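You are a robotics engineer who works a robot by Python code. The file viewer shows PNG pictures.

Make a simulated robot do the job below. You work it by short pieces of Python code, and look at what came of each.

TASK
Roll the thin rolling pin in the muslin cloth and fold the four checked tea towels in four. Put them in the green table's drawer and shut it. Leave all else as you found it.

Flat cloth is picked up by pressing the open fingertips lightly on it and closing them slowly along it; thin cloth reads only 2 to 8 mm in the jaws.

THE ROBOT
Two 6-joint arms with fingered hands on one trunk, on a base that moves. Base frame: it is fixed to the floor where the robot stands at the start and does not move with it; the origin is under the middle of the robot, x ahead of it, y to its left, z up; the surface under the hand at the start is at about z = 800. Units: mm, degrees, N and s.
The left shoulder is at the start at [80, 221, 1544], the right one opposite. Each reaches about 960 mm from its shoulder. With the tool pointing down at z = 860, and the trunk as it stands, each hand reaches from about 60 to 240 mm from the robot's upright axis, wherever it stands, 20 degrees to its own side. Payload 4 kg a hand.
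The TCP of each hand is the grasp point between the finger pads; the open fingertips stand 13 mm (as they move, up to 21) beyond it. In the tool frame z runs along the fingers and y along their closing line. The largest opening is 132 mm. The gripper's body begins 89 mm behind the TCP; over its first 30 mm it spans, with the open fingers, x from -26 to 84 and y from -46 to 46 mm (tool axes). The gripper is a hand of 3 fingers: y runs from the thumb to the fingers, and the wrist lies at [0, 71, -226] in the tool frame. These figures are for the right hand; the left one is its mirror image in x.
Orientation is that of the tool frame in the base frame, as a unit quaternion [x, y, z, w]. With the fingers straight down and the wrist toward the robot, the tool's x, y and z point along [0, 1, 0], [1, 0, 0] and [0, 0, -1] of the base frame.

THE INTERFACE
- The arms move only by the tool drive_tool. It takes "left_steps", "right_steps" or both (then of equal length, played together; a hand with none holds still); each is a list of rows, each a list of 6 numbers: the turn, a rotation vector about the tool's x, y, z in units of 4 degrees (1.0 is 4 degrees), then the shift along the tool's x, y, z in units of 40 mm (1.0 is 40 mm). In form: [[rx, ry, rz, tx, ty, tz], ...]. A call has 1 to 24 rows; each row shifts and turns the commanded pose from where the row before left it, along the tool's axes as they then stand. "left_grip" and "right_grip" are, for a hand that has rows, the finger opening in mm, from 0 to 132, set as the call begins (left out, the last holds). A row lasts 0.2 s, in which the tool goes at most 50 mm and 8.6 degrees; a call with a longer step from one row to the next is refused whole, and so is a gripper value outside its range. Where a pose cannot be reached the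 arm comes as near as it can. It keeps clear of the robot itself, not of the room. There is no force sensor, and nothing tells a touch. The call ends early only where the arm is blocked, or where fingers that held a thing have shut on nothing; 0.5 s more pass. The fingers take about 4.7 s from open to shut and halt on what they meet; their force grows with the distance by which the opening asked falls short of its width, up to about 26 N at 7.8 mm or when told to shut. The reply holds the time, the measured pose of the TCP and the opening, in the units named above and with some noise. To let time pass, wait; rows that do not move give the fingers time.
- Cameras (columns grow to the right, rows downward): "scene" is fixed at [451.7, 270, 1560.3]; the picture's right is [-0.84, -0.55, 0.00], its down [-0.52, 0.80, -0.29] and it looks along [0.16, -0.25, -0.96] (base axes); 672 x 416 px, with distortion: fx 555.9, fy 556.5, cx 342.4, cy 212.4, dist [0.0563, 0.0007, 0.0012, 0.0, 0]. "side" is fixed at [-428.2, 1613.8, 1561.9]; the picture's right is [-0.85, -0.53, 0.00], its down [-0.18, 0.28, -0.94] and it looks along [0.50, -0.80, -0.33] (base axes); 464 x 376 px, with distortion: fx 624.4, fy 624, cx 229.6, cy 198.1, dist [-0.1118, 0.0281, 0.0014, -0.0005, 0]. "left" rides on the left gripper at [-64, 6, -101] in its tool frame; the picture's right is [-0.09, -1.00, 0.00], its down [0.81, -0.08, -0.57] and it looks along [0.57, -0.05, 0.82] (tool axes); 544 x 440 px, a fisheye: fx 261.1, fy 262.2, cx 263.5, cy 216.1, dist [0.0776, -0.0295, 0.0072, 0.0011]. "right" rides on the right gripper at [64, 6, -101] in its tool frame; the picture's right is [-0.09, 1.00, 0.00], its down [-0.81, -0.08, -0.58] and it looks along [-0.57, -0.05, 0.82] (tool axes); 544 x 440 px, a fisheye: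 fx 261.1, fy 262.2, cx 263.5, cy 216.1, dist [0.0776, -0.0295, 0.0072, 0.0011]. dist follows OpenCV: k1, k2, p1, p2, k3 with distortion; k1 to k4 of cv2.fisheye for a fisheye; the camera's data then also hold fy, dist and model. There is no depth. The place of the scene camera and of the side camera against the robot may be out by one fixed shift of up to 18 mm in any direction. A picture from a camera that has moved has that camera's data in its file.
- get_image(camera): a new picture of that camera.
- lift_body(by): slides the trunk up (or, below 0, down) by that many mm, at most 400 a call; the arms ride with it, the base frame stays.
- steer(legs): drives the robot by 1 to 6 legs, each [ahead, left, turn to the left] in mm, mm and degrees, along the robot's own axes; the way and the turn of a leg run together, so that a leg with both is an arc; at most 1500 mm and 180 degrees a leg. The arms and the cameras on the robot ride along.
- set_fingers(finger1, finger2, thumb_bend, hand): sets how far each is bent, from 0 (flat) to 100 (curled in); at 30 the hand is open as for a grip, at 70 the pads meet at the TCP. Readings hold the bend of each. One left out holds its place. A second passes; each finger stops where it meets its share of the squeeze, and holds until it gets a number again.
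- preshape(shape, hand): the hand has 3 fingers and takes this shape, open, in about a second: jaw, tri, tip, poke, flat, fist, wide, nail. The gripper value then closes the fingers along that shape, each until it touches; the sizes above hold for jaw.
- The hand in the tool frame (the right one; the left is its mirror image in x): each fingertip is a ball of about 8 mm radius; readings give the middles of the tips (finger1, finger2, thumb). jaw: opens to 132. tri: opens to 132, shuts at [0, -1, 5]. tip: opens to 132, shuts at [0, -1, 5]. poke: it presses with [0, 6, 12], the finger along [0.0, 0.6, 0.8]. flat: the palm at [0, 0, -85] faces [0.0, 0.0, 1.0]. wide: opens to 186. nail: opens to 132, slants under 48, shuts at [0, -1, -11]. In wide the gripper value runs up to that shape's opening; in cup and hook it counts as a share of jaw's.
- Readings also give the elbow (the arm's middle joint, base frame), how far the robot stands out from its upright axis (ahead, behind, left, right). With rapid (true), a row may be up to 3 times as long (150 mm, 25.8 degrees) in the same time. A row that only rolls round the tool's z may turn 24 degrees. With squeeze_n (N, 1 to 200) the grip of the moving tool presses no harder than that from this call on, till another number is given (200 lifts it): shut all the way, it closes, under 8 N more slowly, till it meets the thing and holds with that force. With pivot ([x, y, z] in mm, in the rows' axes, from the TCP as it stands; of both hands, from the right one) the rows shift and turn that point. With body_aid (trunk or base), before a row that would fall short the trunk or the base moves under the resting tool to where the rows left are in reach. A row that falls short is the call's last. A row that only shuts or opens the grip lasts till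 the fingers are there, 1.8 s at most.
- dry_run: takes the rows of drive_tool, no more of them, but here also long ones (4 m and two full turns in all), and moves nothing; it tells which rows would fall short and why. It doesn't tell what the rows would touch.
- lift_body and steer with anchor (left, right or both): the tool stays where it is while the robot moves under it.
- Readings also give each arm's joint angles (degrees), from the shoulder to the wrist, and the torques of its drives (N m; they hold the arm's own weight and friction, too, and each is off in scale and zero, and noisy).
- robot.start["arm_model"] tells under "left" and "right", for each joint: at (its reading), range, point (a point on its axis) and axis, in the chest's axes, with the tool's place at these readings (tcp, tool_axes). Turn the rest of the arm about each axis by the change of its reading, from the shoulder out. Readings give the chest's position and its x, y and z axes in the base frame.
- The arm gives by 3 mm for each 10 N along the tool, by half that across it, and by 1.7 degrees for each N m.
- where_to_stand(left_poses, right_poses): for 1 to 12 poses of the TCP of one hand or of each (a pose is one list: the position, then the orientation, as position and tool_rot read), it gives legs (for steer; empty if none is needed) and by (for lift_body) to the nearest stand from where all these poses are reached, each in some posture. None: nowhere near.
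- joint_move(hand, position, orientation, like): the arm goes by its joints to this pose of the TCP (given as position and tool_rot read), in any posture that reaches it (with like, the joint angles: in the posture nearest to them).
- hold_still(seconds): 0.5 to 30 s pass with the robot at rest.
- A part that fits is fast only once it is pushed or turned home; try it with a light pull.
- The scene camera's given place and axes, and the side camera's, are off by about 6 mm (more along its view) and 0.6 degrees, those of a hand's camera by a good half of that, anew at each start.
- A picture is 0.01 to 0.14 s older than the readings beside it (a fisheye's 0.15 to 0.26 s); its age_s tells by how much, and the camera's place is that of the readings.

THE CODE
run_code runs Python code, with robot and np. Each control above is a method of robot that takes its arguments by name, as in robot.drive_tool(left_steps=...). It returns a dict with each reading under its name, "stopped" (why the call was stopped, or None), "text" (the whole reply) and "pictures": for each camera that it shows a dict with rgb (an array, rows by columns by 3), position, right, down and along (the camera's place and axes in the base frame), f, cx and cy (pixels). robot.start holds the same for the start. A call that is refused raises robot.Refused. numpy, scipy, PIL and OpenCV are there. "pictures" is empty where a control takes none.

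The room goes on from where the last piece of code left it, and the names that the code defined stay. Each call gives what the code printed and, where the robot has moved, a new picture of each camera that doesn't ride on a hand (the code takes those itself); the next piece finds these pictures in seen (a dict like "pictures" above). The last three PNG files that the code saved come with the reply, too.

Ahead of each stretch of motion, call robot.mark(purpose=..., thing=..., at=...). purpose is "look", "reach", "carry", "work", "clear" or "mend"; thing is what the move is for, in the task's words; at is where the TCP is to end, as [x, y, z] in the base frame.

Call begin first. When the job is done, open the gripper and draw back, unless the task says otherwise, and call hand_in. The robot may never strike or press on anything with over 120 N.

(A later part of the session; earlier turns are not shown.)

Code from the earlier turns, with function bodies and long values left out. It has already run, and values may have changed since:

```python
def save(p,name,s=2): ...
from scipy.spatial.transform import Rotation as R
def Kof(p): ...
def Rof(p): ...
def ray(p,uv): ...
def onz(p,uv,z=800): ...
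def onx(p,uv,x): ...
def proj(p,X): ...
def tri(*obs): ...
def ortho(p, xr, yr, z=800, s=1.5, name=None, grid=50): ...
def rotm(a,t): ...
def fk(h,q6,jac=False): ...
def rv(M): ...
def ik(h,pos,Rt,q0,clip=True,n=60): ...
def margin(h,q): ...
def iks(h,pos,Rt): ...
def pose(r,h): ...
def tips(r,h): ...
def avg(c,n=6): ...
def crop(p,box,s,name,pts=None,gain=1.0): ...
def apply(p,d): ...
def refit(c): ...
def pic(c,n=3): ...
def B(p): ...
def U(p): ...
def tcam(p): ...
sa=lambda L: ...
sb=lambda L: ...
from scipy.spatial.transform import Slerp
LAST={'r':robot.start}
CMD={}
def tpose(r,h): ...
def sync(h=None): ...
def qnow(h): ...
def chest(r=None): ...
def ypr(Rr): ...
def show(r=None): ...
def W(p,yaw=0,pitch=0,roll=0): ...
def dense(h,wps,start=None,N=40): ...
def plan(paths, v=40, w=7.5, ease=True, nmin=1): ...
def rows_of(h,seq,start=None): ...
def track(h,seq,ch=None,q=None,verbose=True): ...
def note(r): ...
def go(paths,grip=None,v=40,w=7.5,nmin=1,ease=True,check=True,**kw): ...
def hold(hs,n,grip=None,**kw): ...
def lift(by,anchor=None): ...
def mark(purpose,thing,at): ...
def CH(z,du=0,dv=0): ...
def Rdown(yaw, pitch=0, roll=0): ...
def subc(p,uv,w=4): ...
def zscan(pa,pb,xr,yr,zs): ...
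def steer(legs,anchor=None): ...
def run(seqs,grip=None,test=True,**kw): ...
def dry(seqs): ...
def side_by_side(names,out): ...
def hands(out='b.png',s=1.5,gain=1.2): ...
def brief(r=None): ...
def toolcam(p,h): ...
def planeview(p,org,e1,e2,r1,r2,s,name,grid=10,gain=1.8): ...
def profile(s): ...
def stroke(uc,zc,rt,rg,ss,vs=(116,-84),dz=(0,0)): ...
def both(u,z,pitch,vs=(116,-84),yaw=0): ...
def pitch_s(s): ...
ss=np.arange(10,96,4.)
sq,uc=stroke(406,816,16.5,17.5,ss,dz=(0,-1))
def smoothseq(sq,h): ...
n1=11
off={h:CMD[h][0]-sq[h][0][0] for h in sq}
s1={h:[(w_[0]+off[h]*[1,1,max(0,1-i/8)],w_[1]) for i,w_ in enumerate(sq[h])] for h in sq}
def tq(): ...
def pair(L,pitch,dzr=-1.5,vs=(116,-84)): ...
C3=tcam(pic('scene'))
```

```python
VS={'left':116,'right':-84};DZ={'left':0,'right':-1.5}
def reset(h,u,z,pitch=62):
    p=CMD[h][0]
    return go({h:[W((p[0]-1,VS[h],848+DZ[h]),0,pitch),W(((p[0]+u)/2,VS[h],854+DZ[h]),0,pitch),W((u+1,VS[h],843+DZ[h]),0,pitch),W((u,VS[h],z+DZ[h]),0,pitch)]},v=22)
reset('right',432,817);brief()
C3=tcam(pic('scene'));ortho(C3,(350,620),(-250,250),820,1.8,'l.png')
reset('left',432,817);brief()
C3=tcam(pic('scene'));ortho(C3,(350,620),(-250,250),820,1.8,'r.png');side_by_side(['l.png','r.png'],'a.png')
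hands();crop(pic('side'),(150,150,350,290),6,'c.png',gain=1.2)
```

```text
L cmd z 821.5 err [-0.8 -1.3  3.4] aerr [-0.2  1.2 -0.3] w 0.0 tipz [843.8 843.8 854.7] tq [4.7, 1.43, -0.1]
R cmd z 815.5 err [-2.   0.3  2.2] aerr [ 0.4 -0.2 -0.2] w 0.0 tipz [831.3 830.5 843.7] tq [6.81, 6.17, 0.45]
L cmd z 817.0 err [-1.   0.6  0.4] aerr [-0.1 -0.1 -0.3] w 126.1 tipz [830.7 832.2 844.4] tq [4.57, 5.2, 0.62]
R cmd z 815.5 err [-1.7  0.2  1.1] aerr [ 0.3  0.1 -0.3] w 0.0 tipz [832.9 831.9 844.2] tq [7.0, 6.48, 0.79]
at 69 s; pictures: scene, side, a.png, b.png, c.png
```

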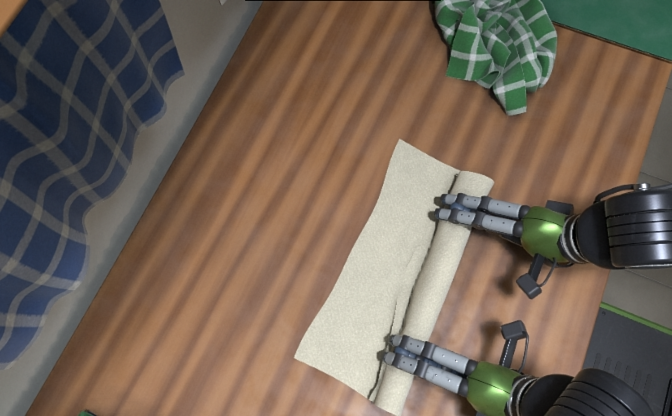

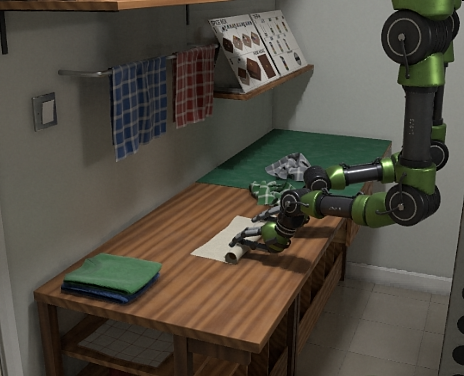

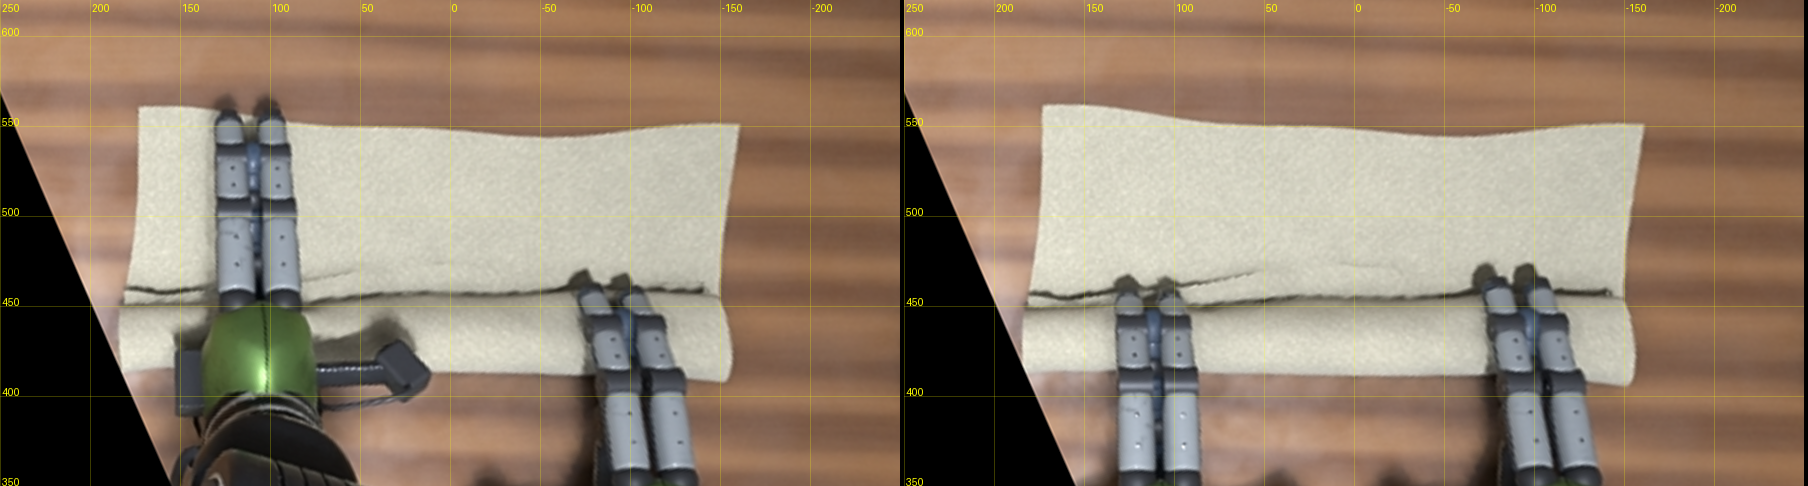

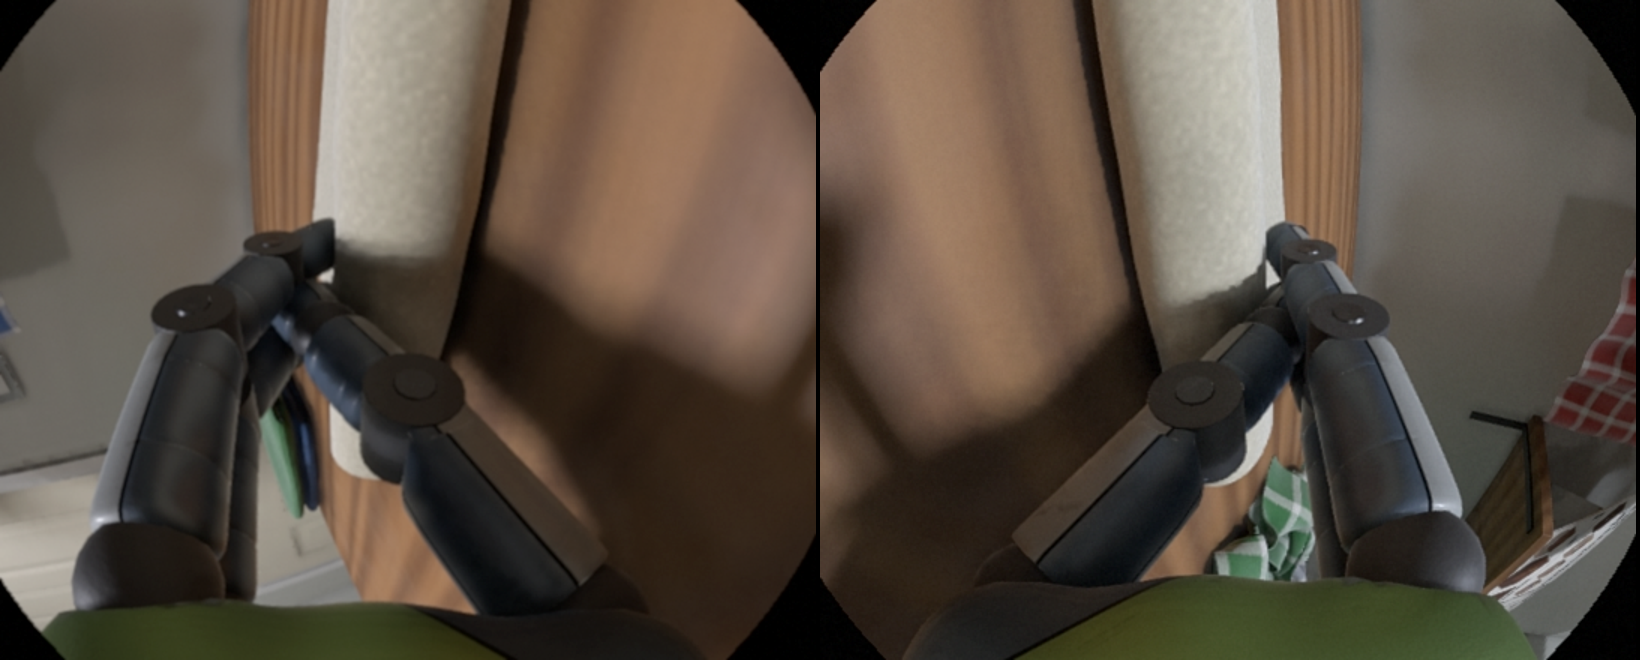

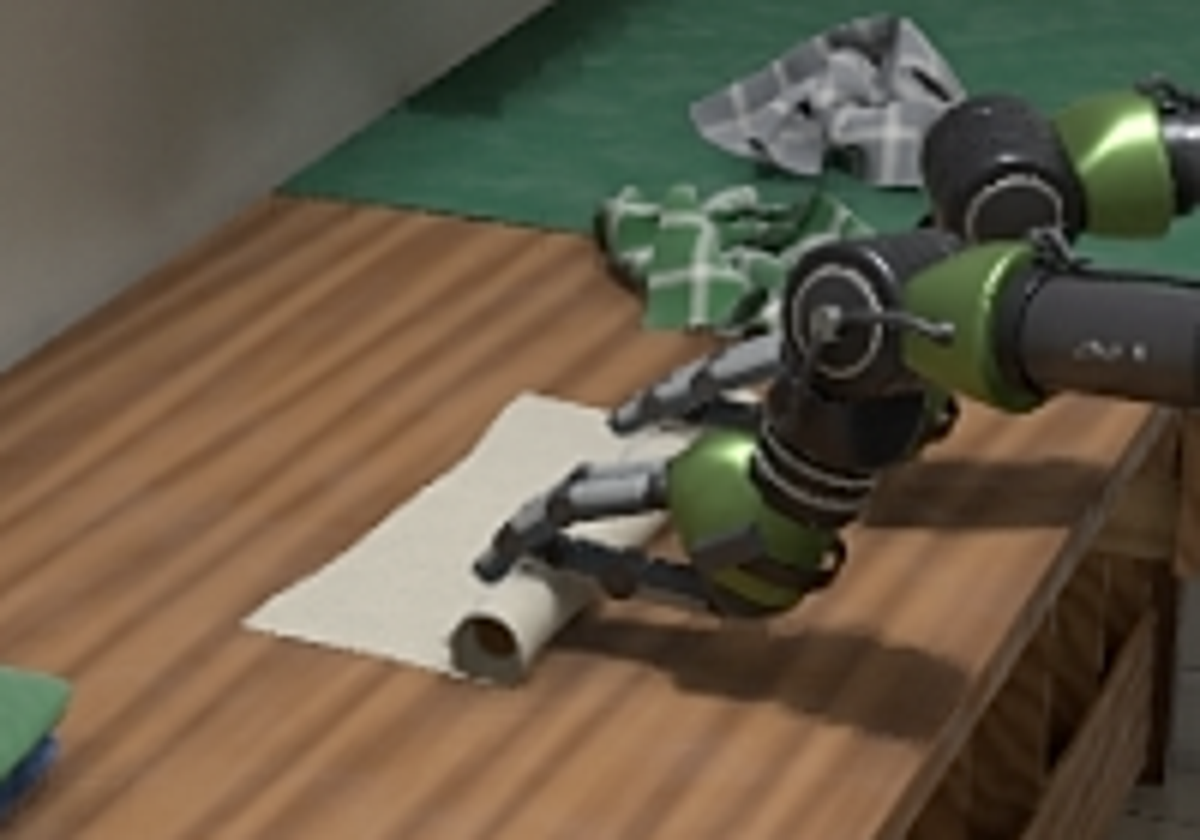

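```python
r=go(pair([(432,812)],62),v=5,ease=False);brief();print(r['left_fingertips'],r['right_fingertips'])
r=go(pair([(515,820.5)],62),v=10,ease=False);brief()
C3=tcam(pic('scene'));ortho(C3,(350,660),(-250,250),820,1.8,'l.png')
r=go(pair([(585,824)],62),v=10,ease=False);brief()
C3=tcam(pic('scene'));ortho(C3,(350,660),(-250,250),820,1.8,'r.png');side_by_side(['l.png','r.png'],'a.png')
hands();crop(pic('side'),(150,150,350,290),6,'c.png',gain=1.2)
```

```text
L cmd z 812.0 err [-1.1  0.   3. ] aerr [-0.3 -0.5 -0.4] w 0.0 tipz [829.3 830.9 843.6] tq [2.77, 3.08, -0.3]
R cmd z 810.5 err [-1.7  0.4  4.1] aerr [ 0.4 -0.3 -0.2] w 0.0 tipz [832.2 830.9 843.5] tq [4.85, 3.7, 0.17]
[[-12.4, 24.6, 16.3], [12.3, 26.2, 15.8], [-0.1, 30.4, -3.5]] [[12.0, 27.9, 15.4], [-12.0, 26.9, 16.0], [-0.3, 30.2, -4.6]]
L cmd z 820.5 err [-0.3 -0.4  1.9] aerr [-0.1  0.2 -0.4] w 0.0 tipz [840.8 839.8 853.4] tq [7.91, 3.4, 0.24]
R cmd z 819.0 err [-1.2 -0.1  3.9] aerr [ 0.4  0.4 -0.1] w 0.0 tipz [841.6 841.5 854.2] tq [7.29, 4.02, 0.03]
L cmd z 824.0 err [-0.4 -1.   1.8] aerr [ 0.1  0.5 -0.2] w 0.0 tipz [844.  843.1 856.4] tq [11.82, 4.2, 0.19]
R cmd z 822.5 err [-1.1 -0.4  3.4] aerr [0.4 0.7 0.1] w 0.0 tipz [844.4 844.3 855.5] tq [11.86, 4.4, 0.34]
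at 75 s; pictures: scene, side, a.png, b.png, c.png
```

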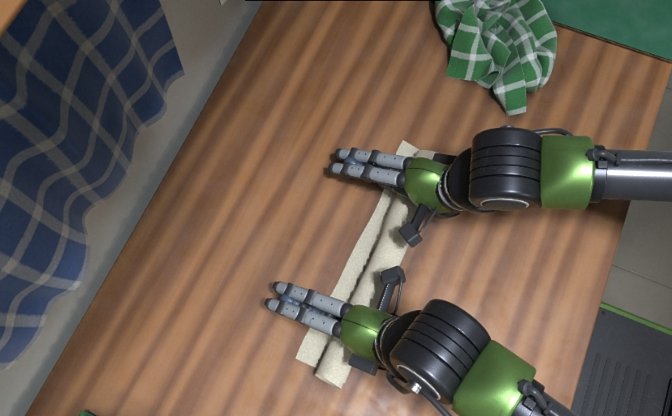

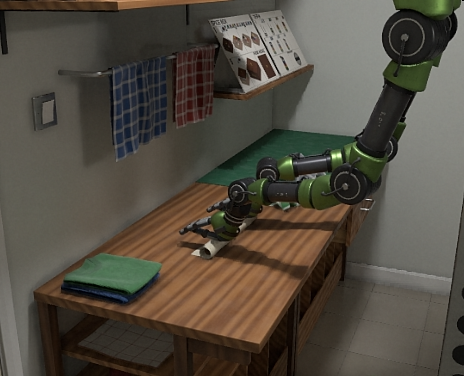

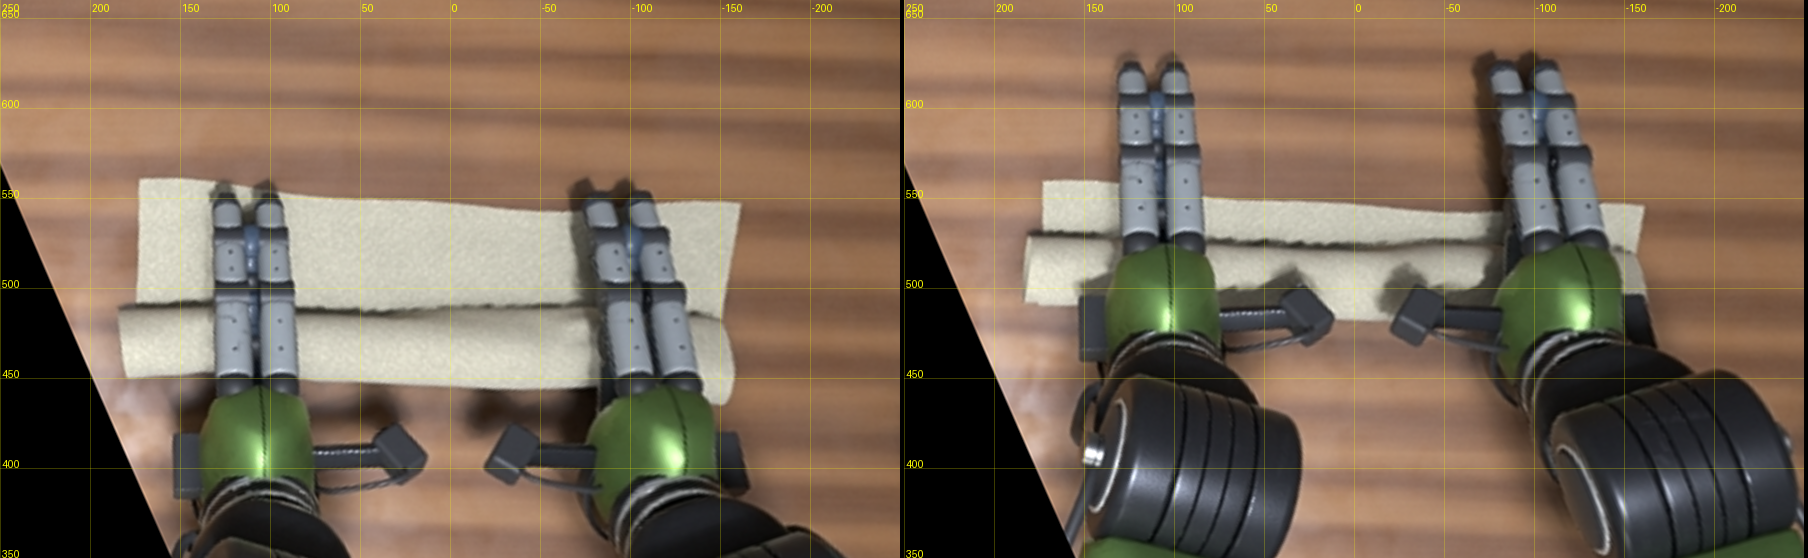

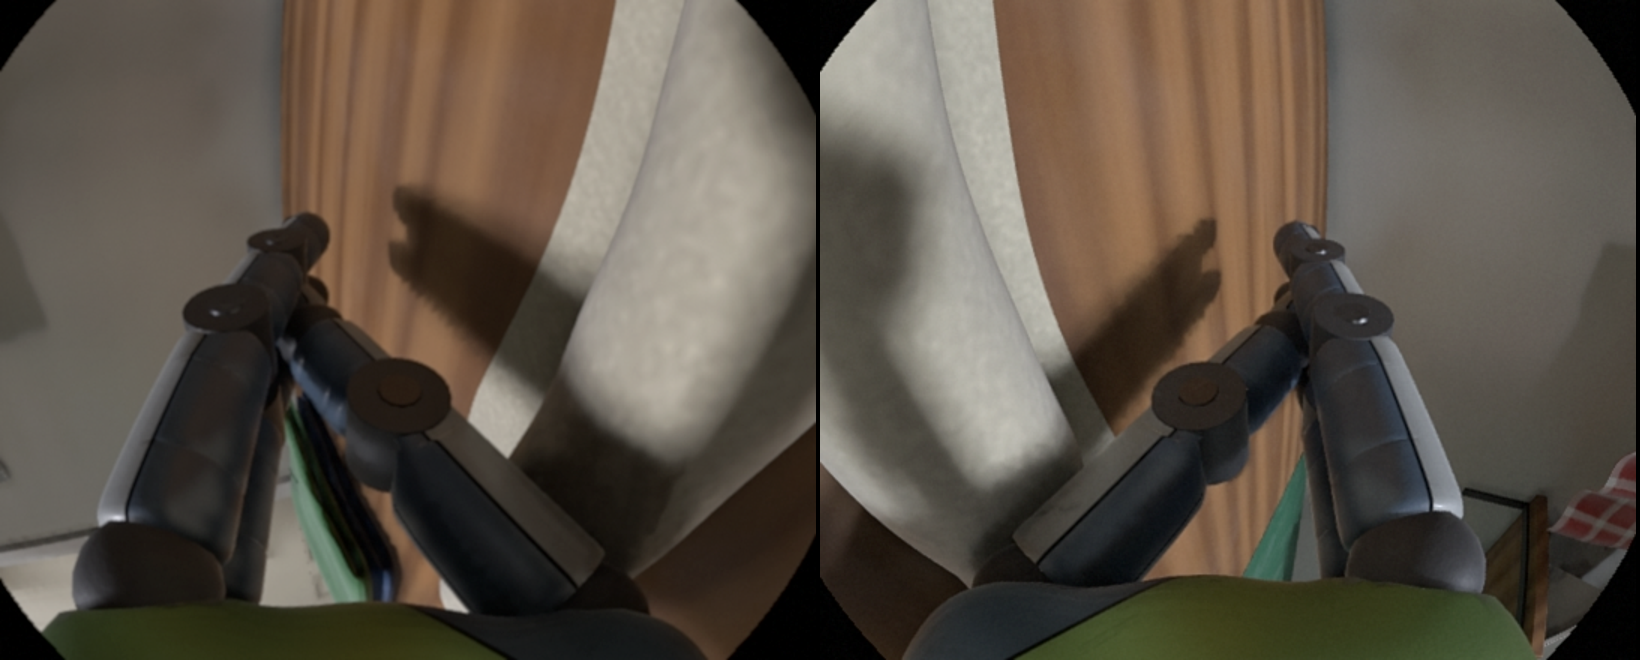

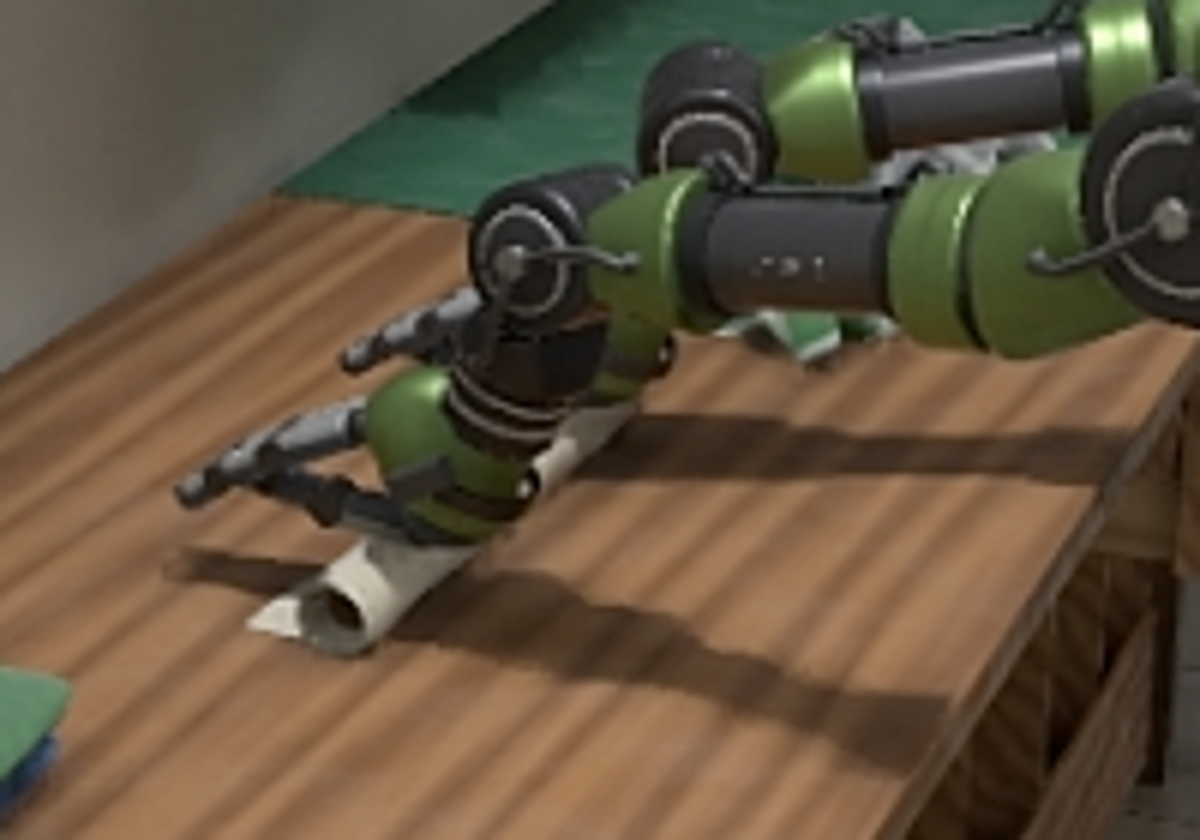

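```python
reset('right',498,813);reset('left',505,812.5);brief()
r=go({'left':[W((587,116,820.5),0,62),W((622,116,822.5),0,62)],'right':[W((582,-84,819.5),0,62),W((622,-84,821.5),0,62)]},v=10,ease=False);brief()
C3=tcam(pic('scene'));ortho(C3,(400,700),(-250,250),820,2.4,'a.png')
hands();crop(pic('side'),(150,150,350,290),6,'c.png',gain=1.2)
```

```text
L cmd z 812.5 err [ 0.2 -0.3  2.7] aerr [-0.  -0.4 -0.3] w 126.1 tipz [829.5 830.5 843.2] tq [6.58, 2.56, -0.15]
R cmd z 811.5 err [-1.5 -0.1  1.9] aerr [ 0.2 -0.1 -0.3] w 0.0 tipz [831.3 831.6 845. ] tq [9.88, 6.64, 0.78]
L cmd z 822.5 err [-0.3 -0.6  1.1] aerr [-0.  -0.  -0.3] w 0.0 tipz [840.  841.8 853.2] tq [14.23, 5.03, 0.52]
R cmd z 821.5 err [-1.6 -0.1  2.8] aerr [ 0.4  0.1 -0.2] w 0.0 tipz [841.6 841.8 854.3] tq [16.41, 5.94, 0.64]
at 84 s; pictures: scene, side, a.png, b.png, c.png
```

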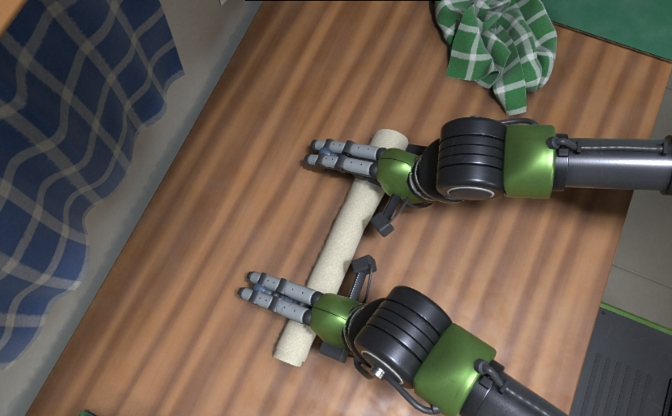

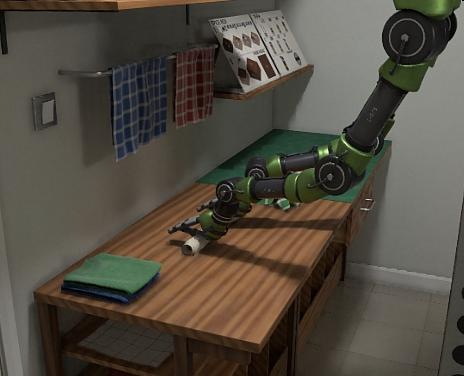

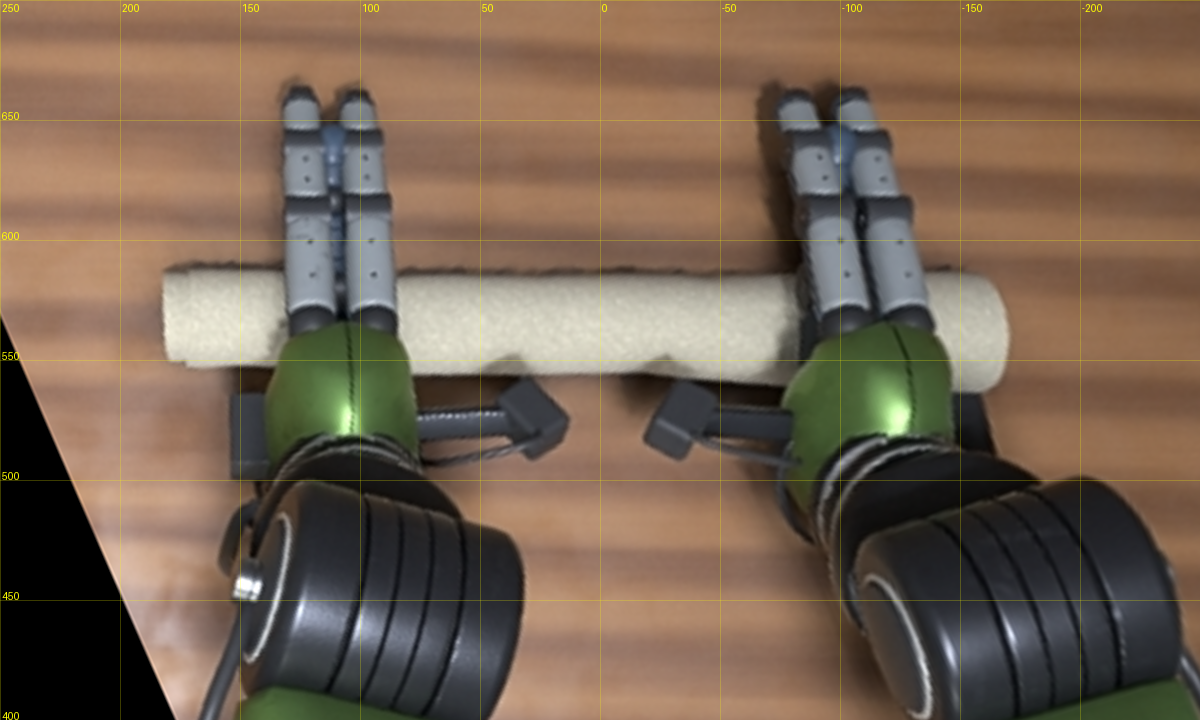

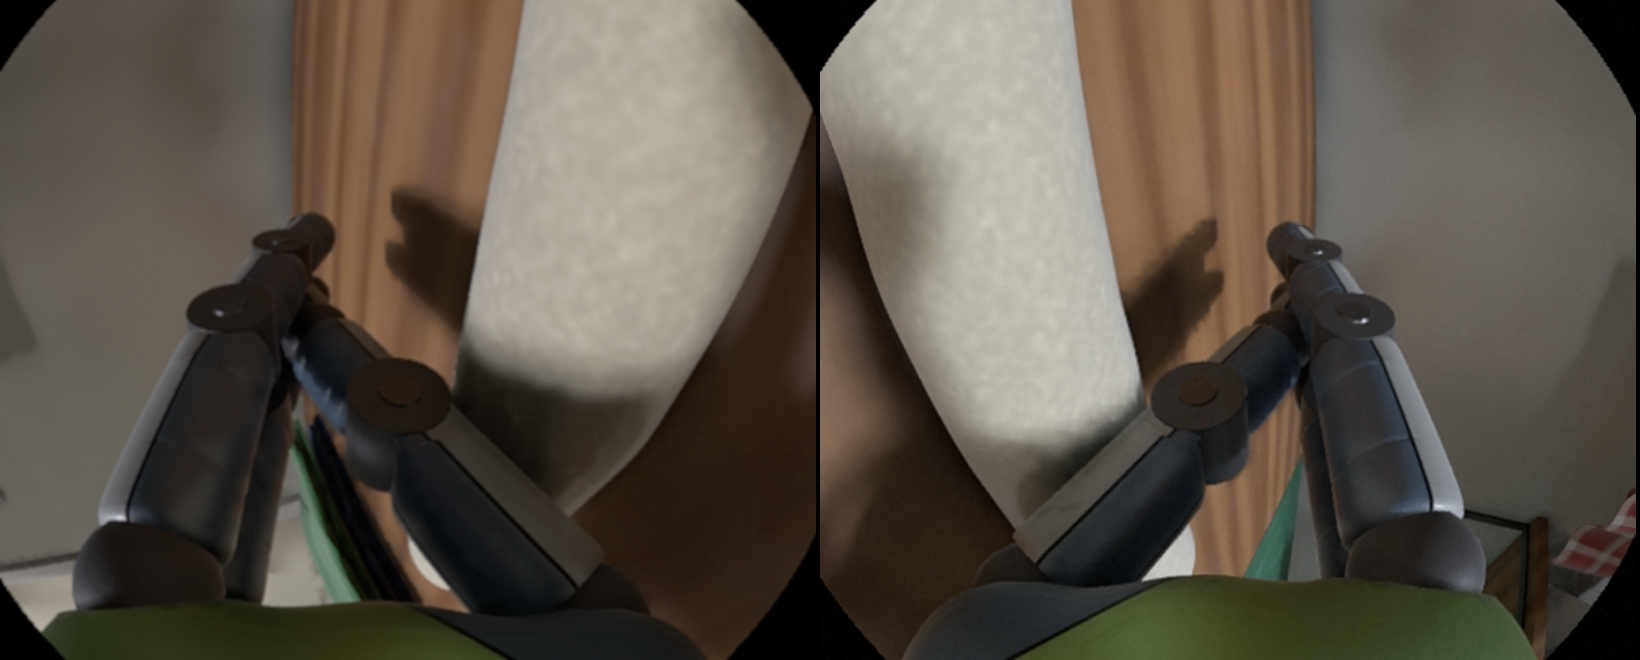

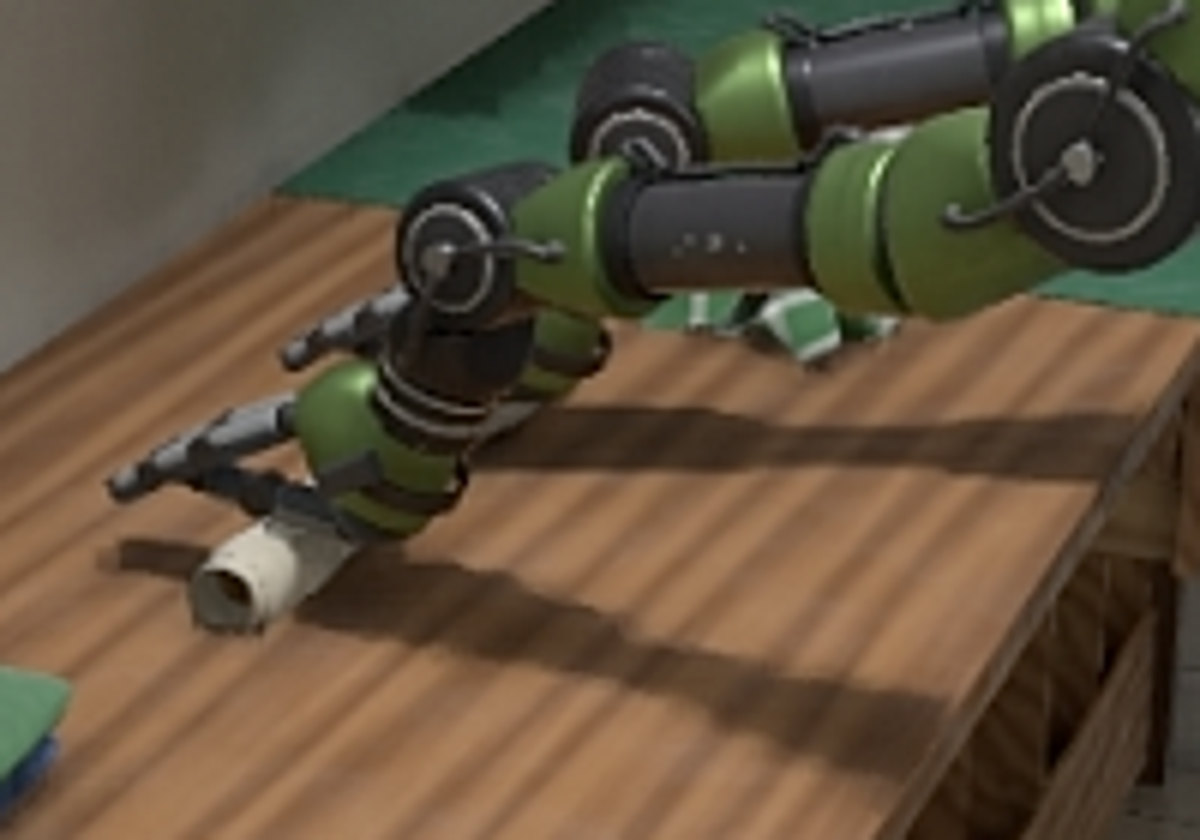

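```python
def CHT(u,v,z,hd=0): return (np.array([u+3.,v,z]),R.from_euler('z',hd,degrees=True).as_matrix())
def mir(p,yaw,pitch,roll,vc):  # mirror a left pose about v=vc
    return W((p[0],2*vc-p[1],p[2]),-yaw,pitch,-roll)
def interp(wps,v=25,w=5):
    out=[]
    for a,b in zip(wps[:-1],wps[1:]):
        n=int(max(np.linalg.norm(b[0]-a[0])/v,np.degrees(np.linalg.norm(rv(b[1]@a[1].T)))/w))+1
        sl=Slerp([0,1],R.from_matrix([a[1],b[1]]))
        out+=[(a[0]+(b[0]-a[0])*t,sl(t).as_matrix()) for t in np.linspace(0,1,n+1)[1:]]
    return out
def two(L,vc,half):
    return {'left':[W((u,vc+half,z),y,p,ro) for u,z,y,p,ro in L],'right':[W((u,vc-half,z),-y,p,-ro) for u,z,y,p,ro in L]}
print(Rdown(0,145,-20)[:,2])
for bv in (14,130):
 for cz in (1350,1280):
  for yaw,ro in((0,0),(0,-20),(-15,-10)):
    print('bv',bv,'cz',cz,yaw,ro)
    T_=two([(600,950,0,70,0),(680,1020,yaw,125,ro),(735,1112,yaw,145,ro),(560,1130,yaw,100,ro)],131,122)
    for h in T_:
        Qs,E,Wp=track(h,interp(T_[h]),CHT(-100,bv,cz),q=qnow(h),verbose=False)
        print('   ',h,'err %.0f'%E.max(),'min',Qs.min(0).round(0),'max',Qs.max(0).round(0),'step',np.abs(np.diff(Qs,axis=0)).max().round(0),'elbow minz',Wp[:,0][Wp[:,0,2].argmin()].round(0))
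```

```text
[ 0.5 -0.3  0.8]
bv 14 cz 1350 0 0
    left err 42 min [   2.    3.   47.    1.  -78. -172.] max [  3.  33. 126. 164.  -3.  -2.] step 118.0 elbow minz [ 34. 238. 978.]
    right err 0 min [ -32.   11.   19. -149.  -79.   26.] max [-21.  48. 115. -15. -24. 151.] step 27.0 elbow minz [  72. -149.  990.]
bv 14 cz 1350 0 -20
    left err 0 min [   3.    6.   44.    3.  -78. -147.] max [ 15.  36. 121. 131. -25.  -5.] step 23.0 elbow minz [ 56. 255. 982.]
    right err 0 min [-26.   8.  39. -18. -78. -17.] max [-14.  39. 119.   5.  24.  23.] step 17.0 elbow minz [  64. -174.  985.]
bv 14 cz 1350 -15 -10
    left err 0 min [   3.    8.   34.    3.  -79. -139.] max [ 17.  41. 119. 130. -34.  -5.] step 19.0 elbow minz [ 65. 262. 985.]
    right err 0 min [ -26.    8.   30.  -13.  -79. -170.] max [-12.  43. 119. 161.  -9.  23.] step 58.0 elbow minz [  66. -179.  985.]
bv 14 cz 1280 0 0
    left err 26 min [   2.   10.   63.    1.  -89. -170.] max [  3.  31. 131. 164.  -2.  -2.] step 85.0 elbow minz [ 79. 240. 917.]
    right err 0 min [ -32.   17.   49. -130.  -89.   21.] max [-21.  40. 120. -15. -22. 127.] step 27.0 elbow minz [ 105. -132.  934.]
bv 14 cz 1280 0 -20
    left err 0 min [   3.   11.   60.    2.  -89. -123.] max [ 15.  34. 126. 110. -25.  -4.] step 24.0 elbow minz [ 86. 247. 920.]
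    right err 0 min [-26.  15.  57. -18. -89. -63.] max [-14.  36. 124.  48.  10.  21.] step 60.0 elbow minz [ 103. -161.  928.]
bv 14 cz 1280 -15 -10
    left err 0 min [   3.   11.   54.    3.  -90. -118.] max [ 17.  37. 124. 114. -33.  -4.] step 19.0 elbow minz [ 88. 249. 920.]
    right err 0 min [ -26.   15.   52.  -13.  -89. -152.] max [-12.  38. 124. 145. -10.  21.] step 55.0 elbow minz [ 105. -168.  928.]
bv 130 cz 1350 0 0
    left err 0 min [ -16.    5.   44. -159.  -78.   12.] max [-10.  35. 123.  -7. -11. 159.] step 45.0 elbow minz [ 44. 333. 980.]
    right err 0 min [ -16.    5.   44. -159.  -78.   12.] max [-10.  35. 123.  -8. -11. 158.] step 45.0 elbow minz [ 44. -72. 980.]
bv 130 cz 1350 0 -20
    left err 0 min [ -12.    5.   47.   -6.  -78. -163.] max [ -2.  34. 123. 147. -13.  10.] step 40.0 elbow minz [ 48. 347. 980.]
    right err 0 min [ -12.    5.   47.   -6.  -78. -163.] max [ -2.  35. 123. 147. -13.  10.] step 41.0 elbow minz [ 48. -86. 980.]
bv 130 cz 1350 -15 -10
    left err 0 min [ -12.    6.   40.   -5.  -79. -148.] max [  0.  38. 122. 140. -22.  10.] step 25.0 elbow minz [ 54. 351. 981.]
    right err 0 min [ -12.    6.   40.   -6.  -79. -149.] max [ -0.  38. 122. 141. -22.  10.] step 26.0 elbow minz [ 54. -90. 981.]
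bv 130 cz 1280 0 0
    left err 0 min [ -16.   11.   61. -141.  -89.   10.] max [-10.  33. 129.  -7. -10. 139.] step 45.0 elbow minz [ 86. 322. 920.]
    right err 0 min [ -16.   11.   61. -141.  -89.   10.] max [-10.  33. 128.  -7. -10. 139.] step 45.0 elbow minz [ 86. -61. 921.]
bv 130 cz 1280 0 -20
    left err 0 min [ -12.   11.   63.   -6.  -89. -135.] max [ -2.  32. 129. 120. -13.   9.] step 42.0 elbow minz [ 87. 335. 920.]
    right err 0 min [ -12.   11.   63.   -6.  -89. -135.] max [ -2.  32. 129. 120. -13.   9.] step 43.0 elbow minz [ 87. -75. 920.]
bv 130 cz 1280 -15 -10
    left err 0 min [ -12.   11.   58.   -5.  -90. -126.] max [  0.  35. 127. 121. -22.   9.] step 27.0 elbow minz [ 87. 338. 920.]
    right err 0 min [ -12.   11.   58.   -5.  -90. -126.] max [ -0.  35. 127. 121. -21.   9.] step 27.0 elbow minz [ 87. -77. 920.]
at 84 s; pictures: none, as the robot has not moved
```

```python
mark('clear','thin rolling pin in the muslin cloth',(622,116,860))
r=go({'left':[W((622,116,858),0,62),W((595,135,925),-8,85,-8),W((555,153,985),-15,110,-12)],
      'right':[W((622,-84,857),0,62),W((595,-88,925),8,85,8),W((555,-91,985),15,110,12)]},v=30,w=6);show()
mark('reach','blue checked tea towel',(735,253,1112))
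note(robot.preshape(shape='jaw',hand='left'));note(robot.preshape(shape='jaw',hand='right'))
steer([[90,105,0]]);show()
L5,R5=hands(s=1.7,gain=1.4);C5=tcam(pic('scene'));S5=tcam(pic('side',6))
```

```text
L pos [553.9 152.8 985.5] err [-1.1 -0.2  0.5] aerr [ 0.2 -0.  -0.2] w 126.1 q [  5.  -1.  81.  67. -30. -79.] tips [[-12.3, 20.7, 10.5], [12.2, 20.6, 9.8], [-0.3, 31.1, -4.6]]
R pos [553.1 -92.1 987.3] err [-1.9 -1.1  2.3] aerr [ 0.1  0.  -0.3] w 126.1 q [ -3.  -2.  82.  61. -24. -71.] tips [[13.1, 19.7, 10.6], [-11.6, 20.0, 10.5], [0.1, 30.8, -3.6]]
t 87.0 chest [ -96.6    8.3 1449.4] base [-98.5, -10.0, 9.7] stopped None
L pos [643.9 256.7 985.6] err [0. 0. 0.] aerr [0. 0. 0.] w 130.4 q [  5.  -1.  81.  67. -30. -79.] tips [[-11.4, 74.5, 4.9], [12.1, 74.1, 5.0], [0.0, -74.3, 4.6]]
R pos [643.2  11.9 986.8] err [0. 0. 0.] aerr [0. 0. 0.] w 131.9 q [ -3.  -1.  82.  62. -23. -72.] tips [[12.2, 74.4, 4.5], [-12.5, 73.8, 4.8], [0.4, -75.4, 5.1]]
t 91.0 chest [  -6.8  112.  1449.4] base [-25.1, 108.5, 9.7] stopped None
at 91 s; pictures: scene, side, b.png
```

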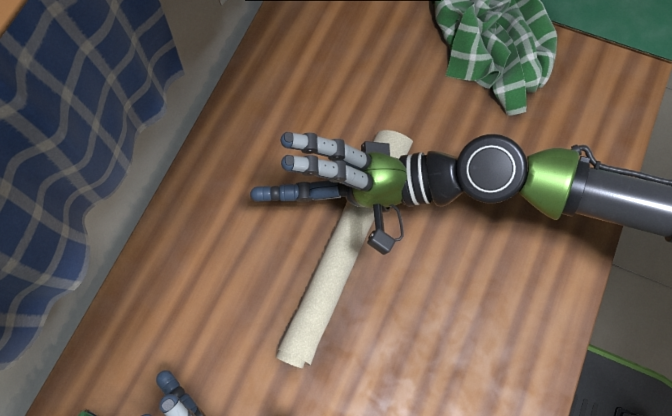

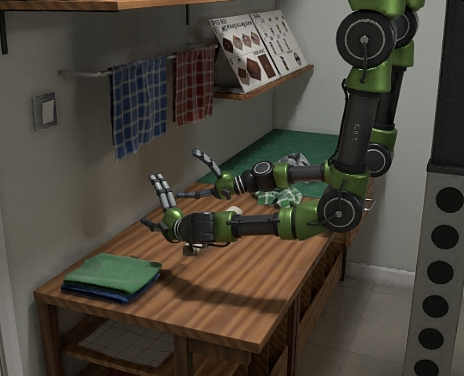

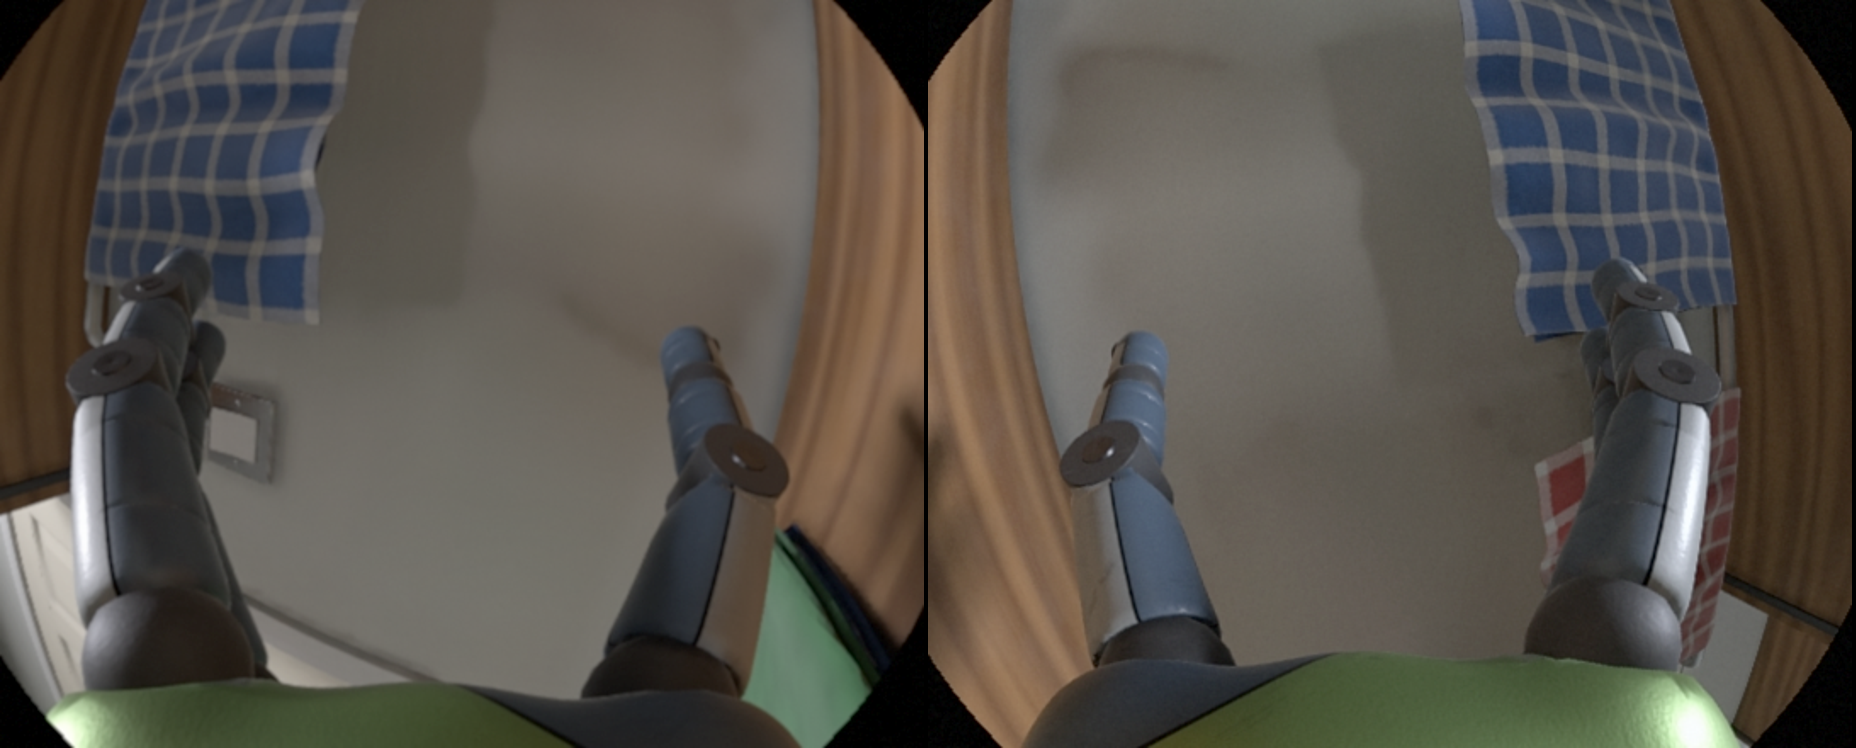

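```python
def px(x,y,s=1.7,right=False): return ((x-(544*s+4 if right else 0))/s-.5+.5/s,y/s-.5+.5/s)
print('BL',tri((L5,px(318,323)),(S5,(116.5,160.5)),(C5,(7,369))))
print('BR',tri((R5,px(1526,334,right=True)),(S5,(165.1,132.5)),(C5,(183,76))))
planeview(L5,(732,0,0),(0,-1,0),(0,0,1),(-330,60),(1040,1360),1.8,'l.png',grid=20,gain=1.4)
planeview(R5,(730,0,0),(0,-1,0),(0,0,1),(-200,190),(1040,1360),1.8,'r.png',grid=20,gain=1.4);side_by_side(['l.png','r.png'],'a.png')
planeview(C5,(731,0,0),(0,-1,0),(0,0,1),(-330,60),(1040,1360),1.8,'l.png',grid=20,gain=1.4)
planeview(S5,(731,0,0),(0,-1,0),(0,0,1),(-330,450),(1040,1360),1.4,'r.png',grid=20,gain=1.4);side_by_side(['l.png','r.png'],'b.png')
crop(C5,(240,100,440,400),3.5,'c.png')
```

```text
BL (array([ 736. ,  268.1, 1087.8]), [1.1, 1.8, 2.2])
BR (array([ 731.2,   -9. , 1101.1]), [2.8, 3.4, 1.2])
at 91 s; pictures: a.png, b.png, c.png
```

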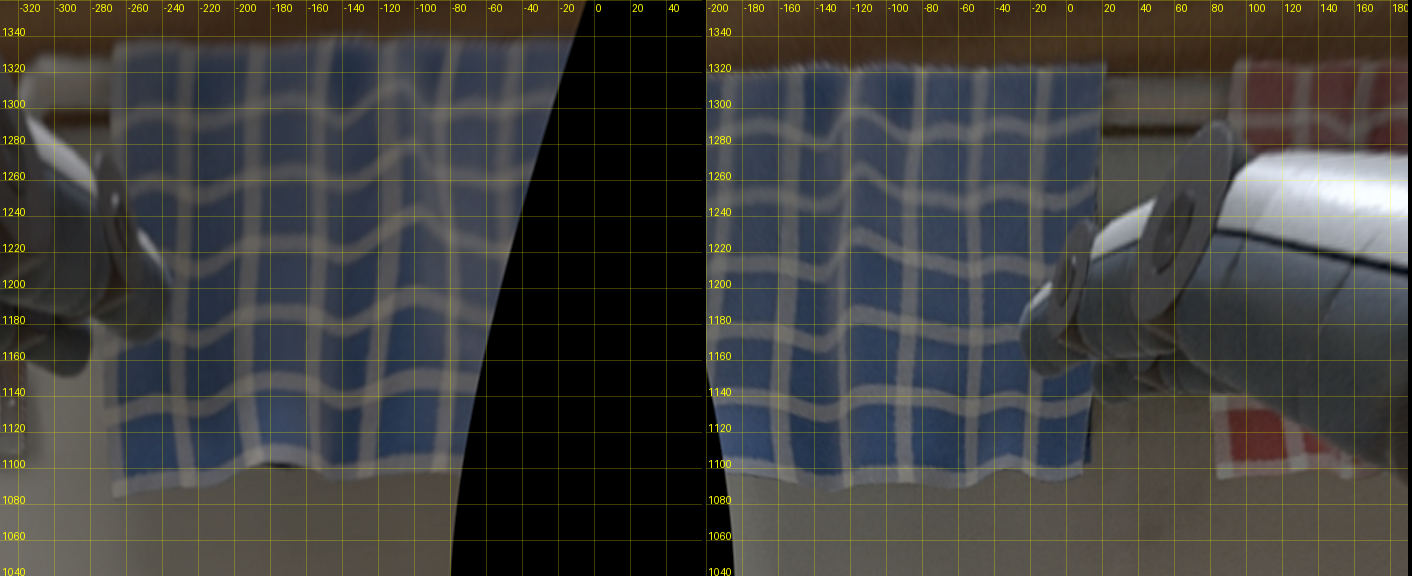

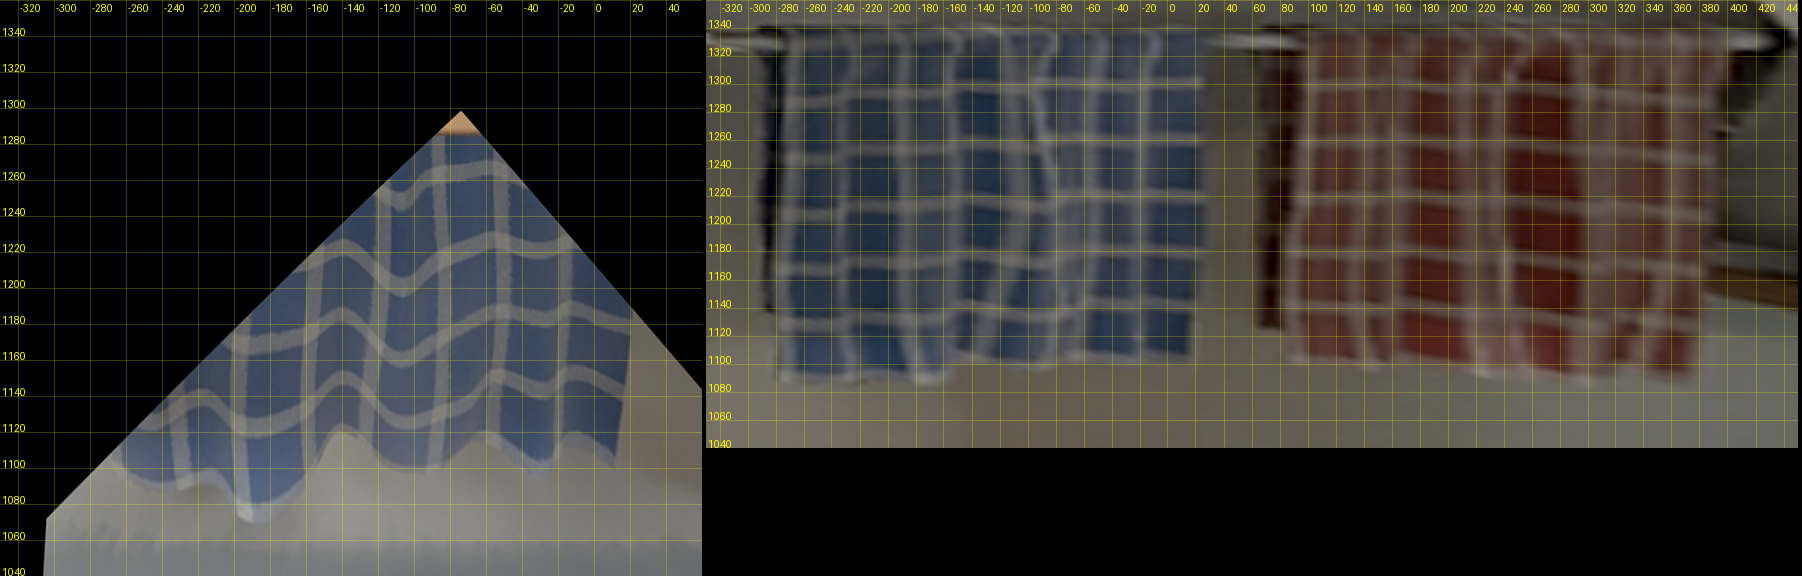

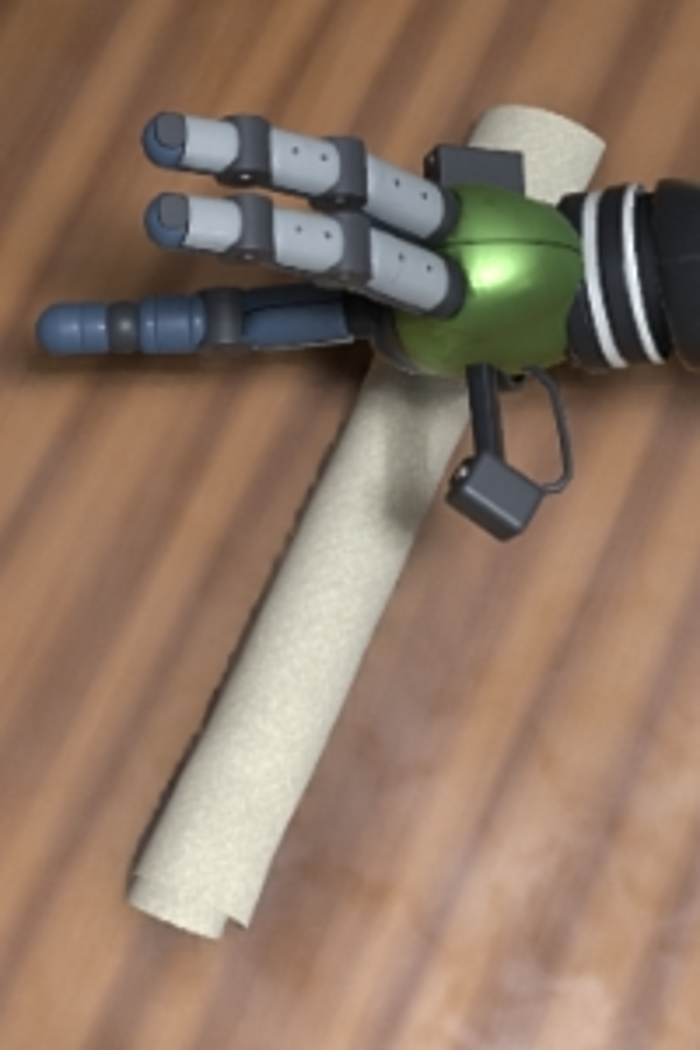

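```python
def atp(p,yaw,pitch,roll,off=4.):
    Rr=Rdown(yaw,pitch,roll);return (np.array(p,float)-off*Rr[:,2],Rr)
gl=np.array([735,249,1106.]);gr=np.array([731,10,1117.])
path={'left':[atp(gl+[-40,2,-65],-12,128,-18),atp(gl+[-6,0,-30],-10,135,-20),atp(gl,-10,135,-20)],
      'right':[atp(gr+[-40,0,-70],14,128,22),atp(gr+[-6,0,-30],12,135,25),atp(gr,12,135,25)]}
sq=plan(path,v=14,w=4)
for h in sq:track(h,sq[h])
print(dry(sq))
r=run(sq,grip={'left':50,'right':50});show()
L5,R5=hands(s=1.7,gain=1.4);crop(pic('side'),(90,90,250,220),7,'c.png',gain=1.3)
```

```text
left n 13 maxerr 0.1 qmin [   3.    1.   55.   71.  -34. -139.] qmax [  5.  19.  79. 122. -29. -83.] maxstep 9.0 end [   3.   18.   61.  115.  -32. -131.] elbow [ 221.  342. 1105.] wrist [ 549.  361. 1003.]
right n 13 maxerr 0.3 qmin [  -2.    0.   57.   67.  -36. -134.] qmax [  2.  20.  79. 113. -24. -78.] maxstep 11.0 end [   2.   19.   63.  106.  -34. -126.] elbow [ 226. -114. 1108.] wrist [ 558. -126. 1020.]
[]
L pos [ 731.9  250.7 1104.2] err [-0.7 -0.1  0.9] aerr [ 0.1  0.  -0.1] w 49.6 q [   4.   17.   63.  113.  -31. -129.] tips [[-11.7, 32.8, 5.0], [11.5, 34.1, 4.8], [0.5, -34.2, 3.7]]
R pos [ 728.6    8.7 1115.2] err [-0.2  0.9  0.8] aerr [-0.1 -0.1 -0.1] w 50.2 q [   2.   18.   65.  105.  -34. -124.] tips [[12.1, 33.1, 4.3], [-12.3, 32.5, 5.4], [0.0, -33.8, 3.9]]
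t 95.1 chest [  -5.1  112.2 1449.4] base [-25.1, 108.5, 9.7] stopped None
at 95 s; pictures: scene, side, b.png, c.png
```

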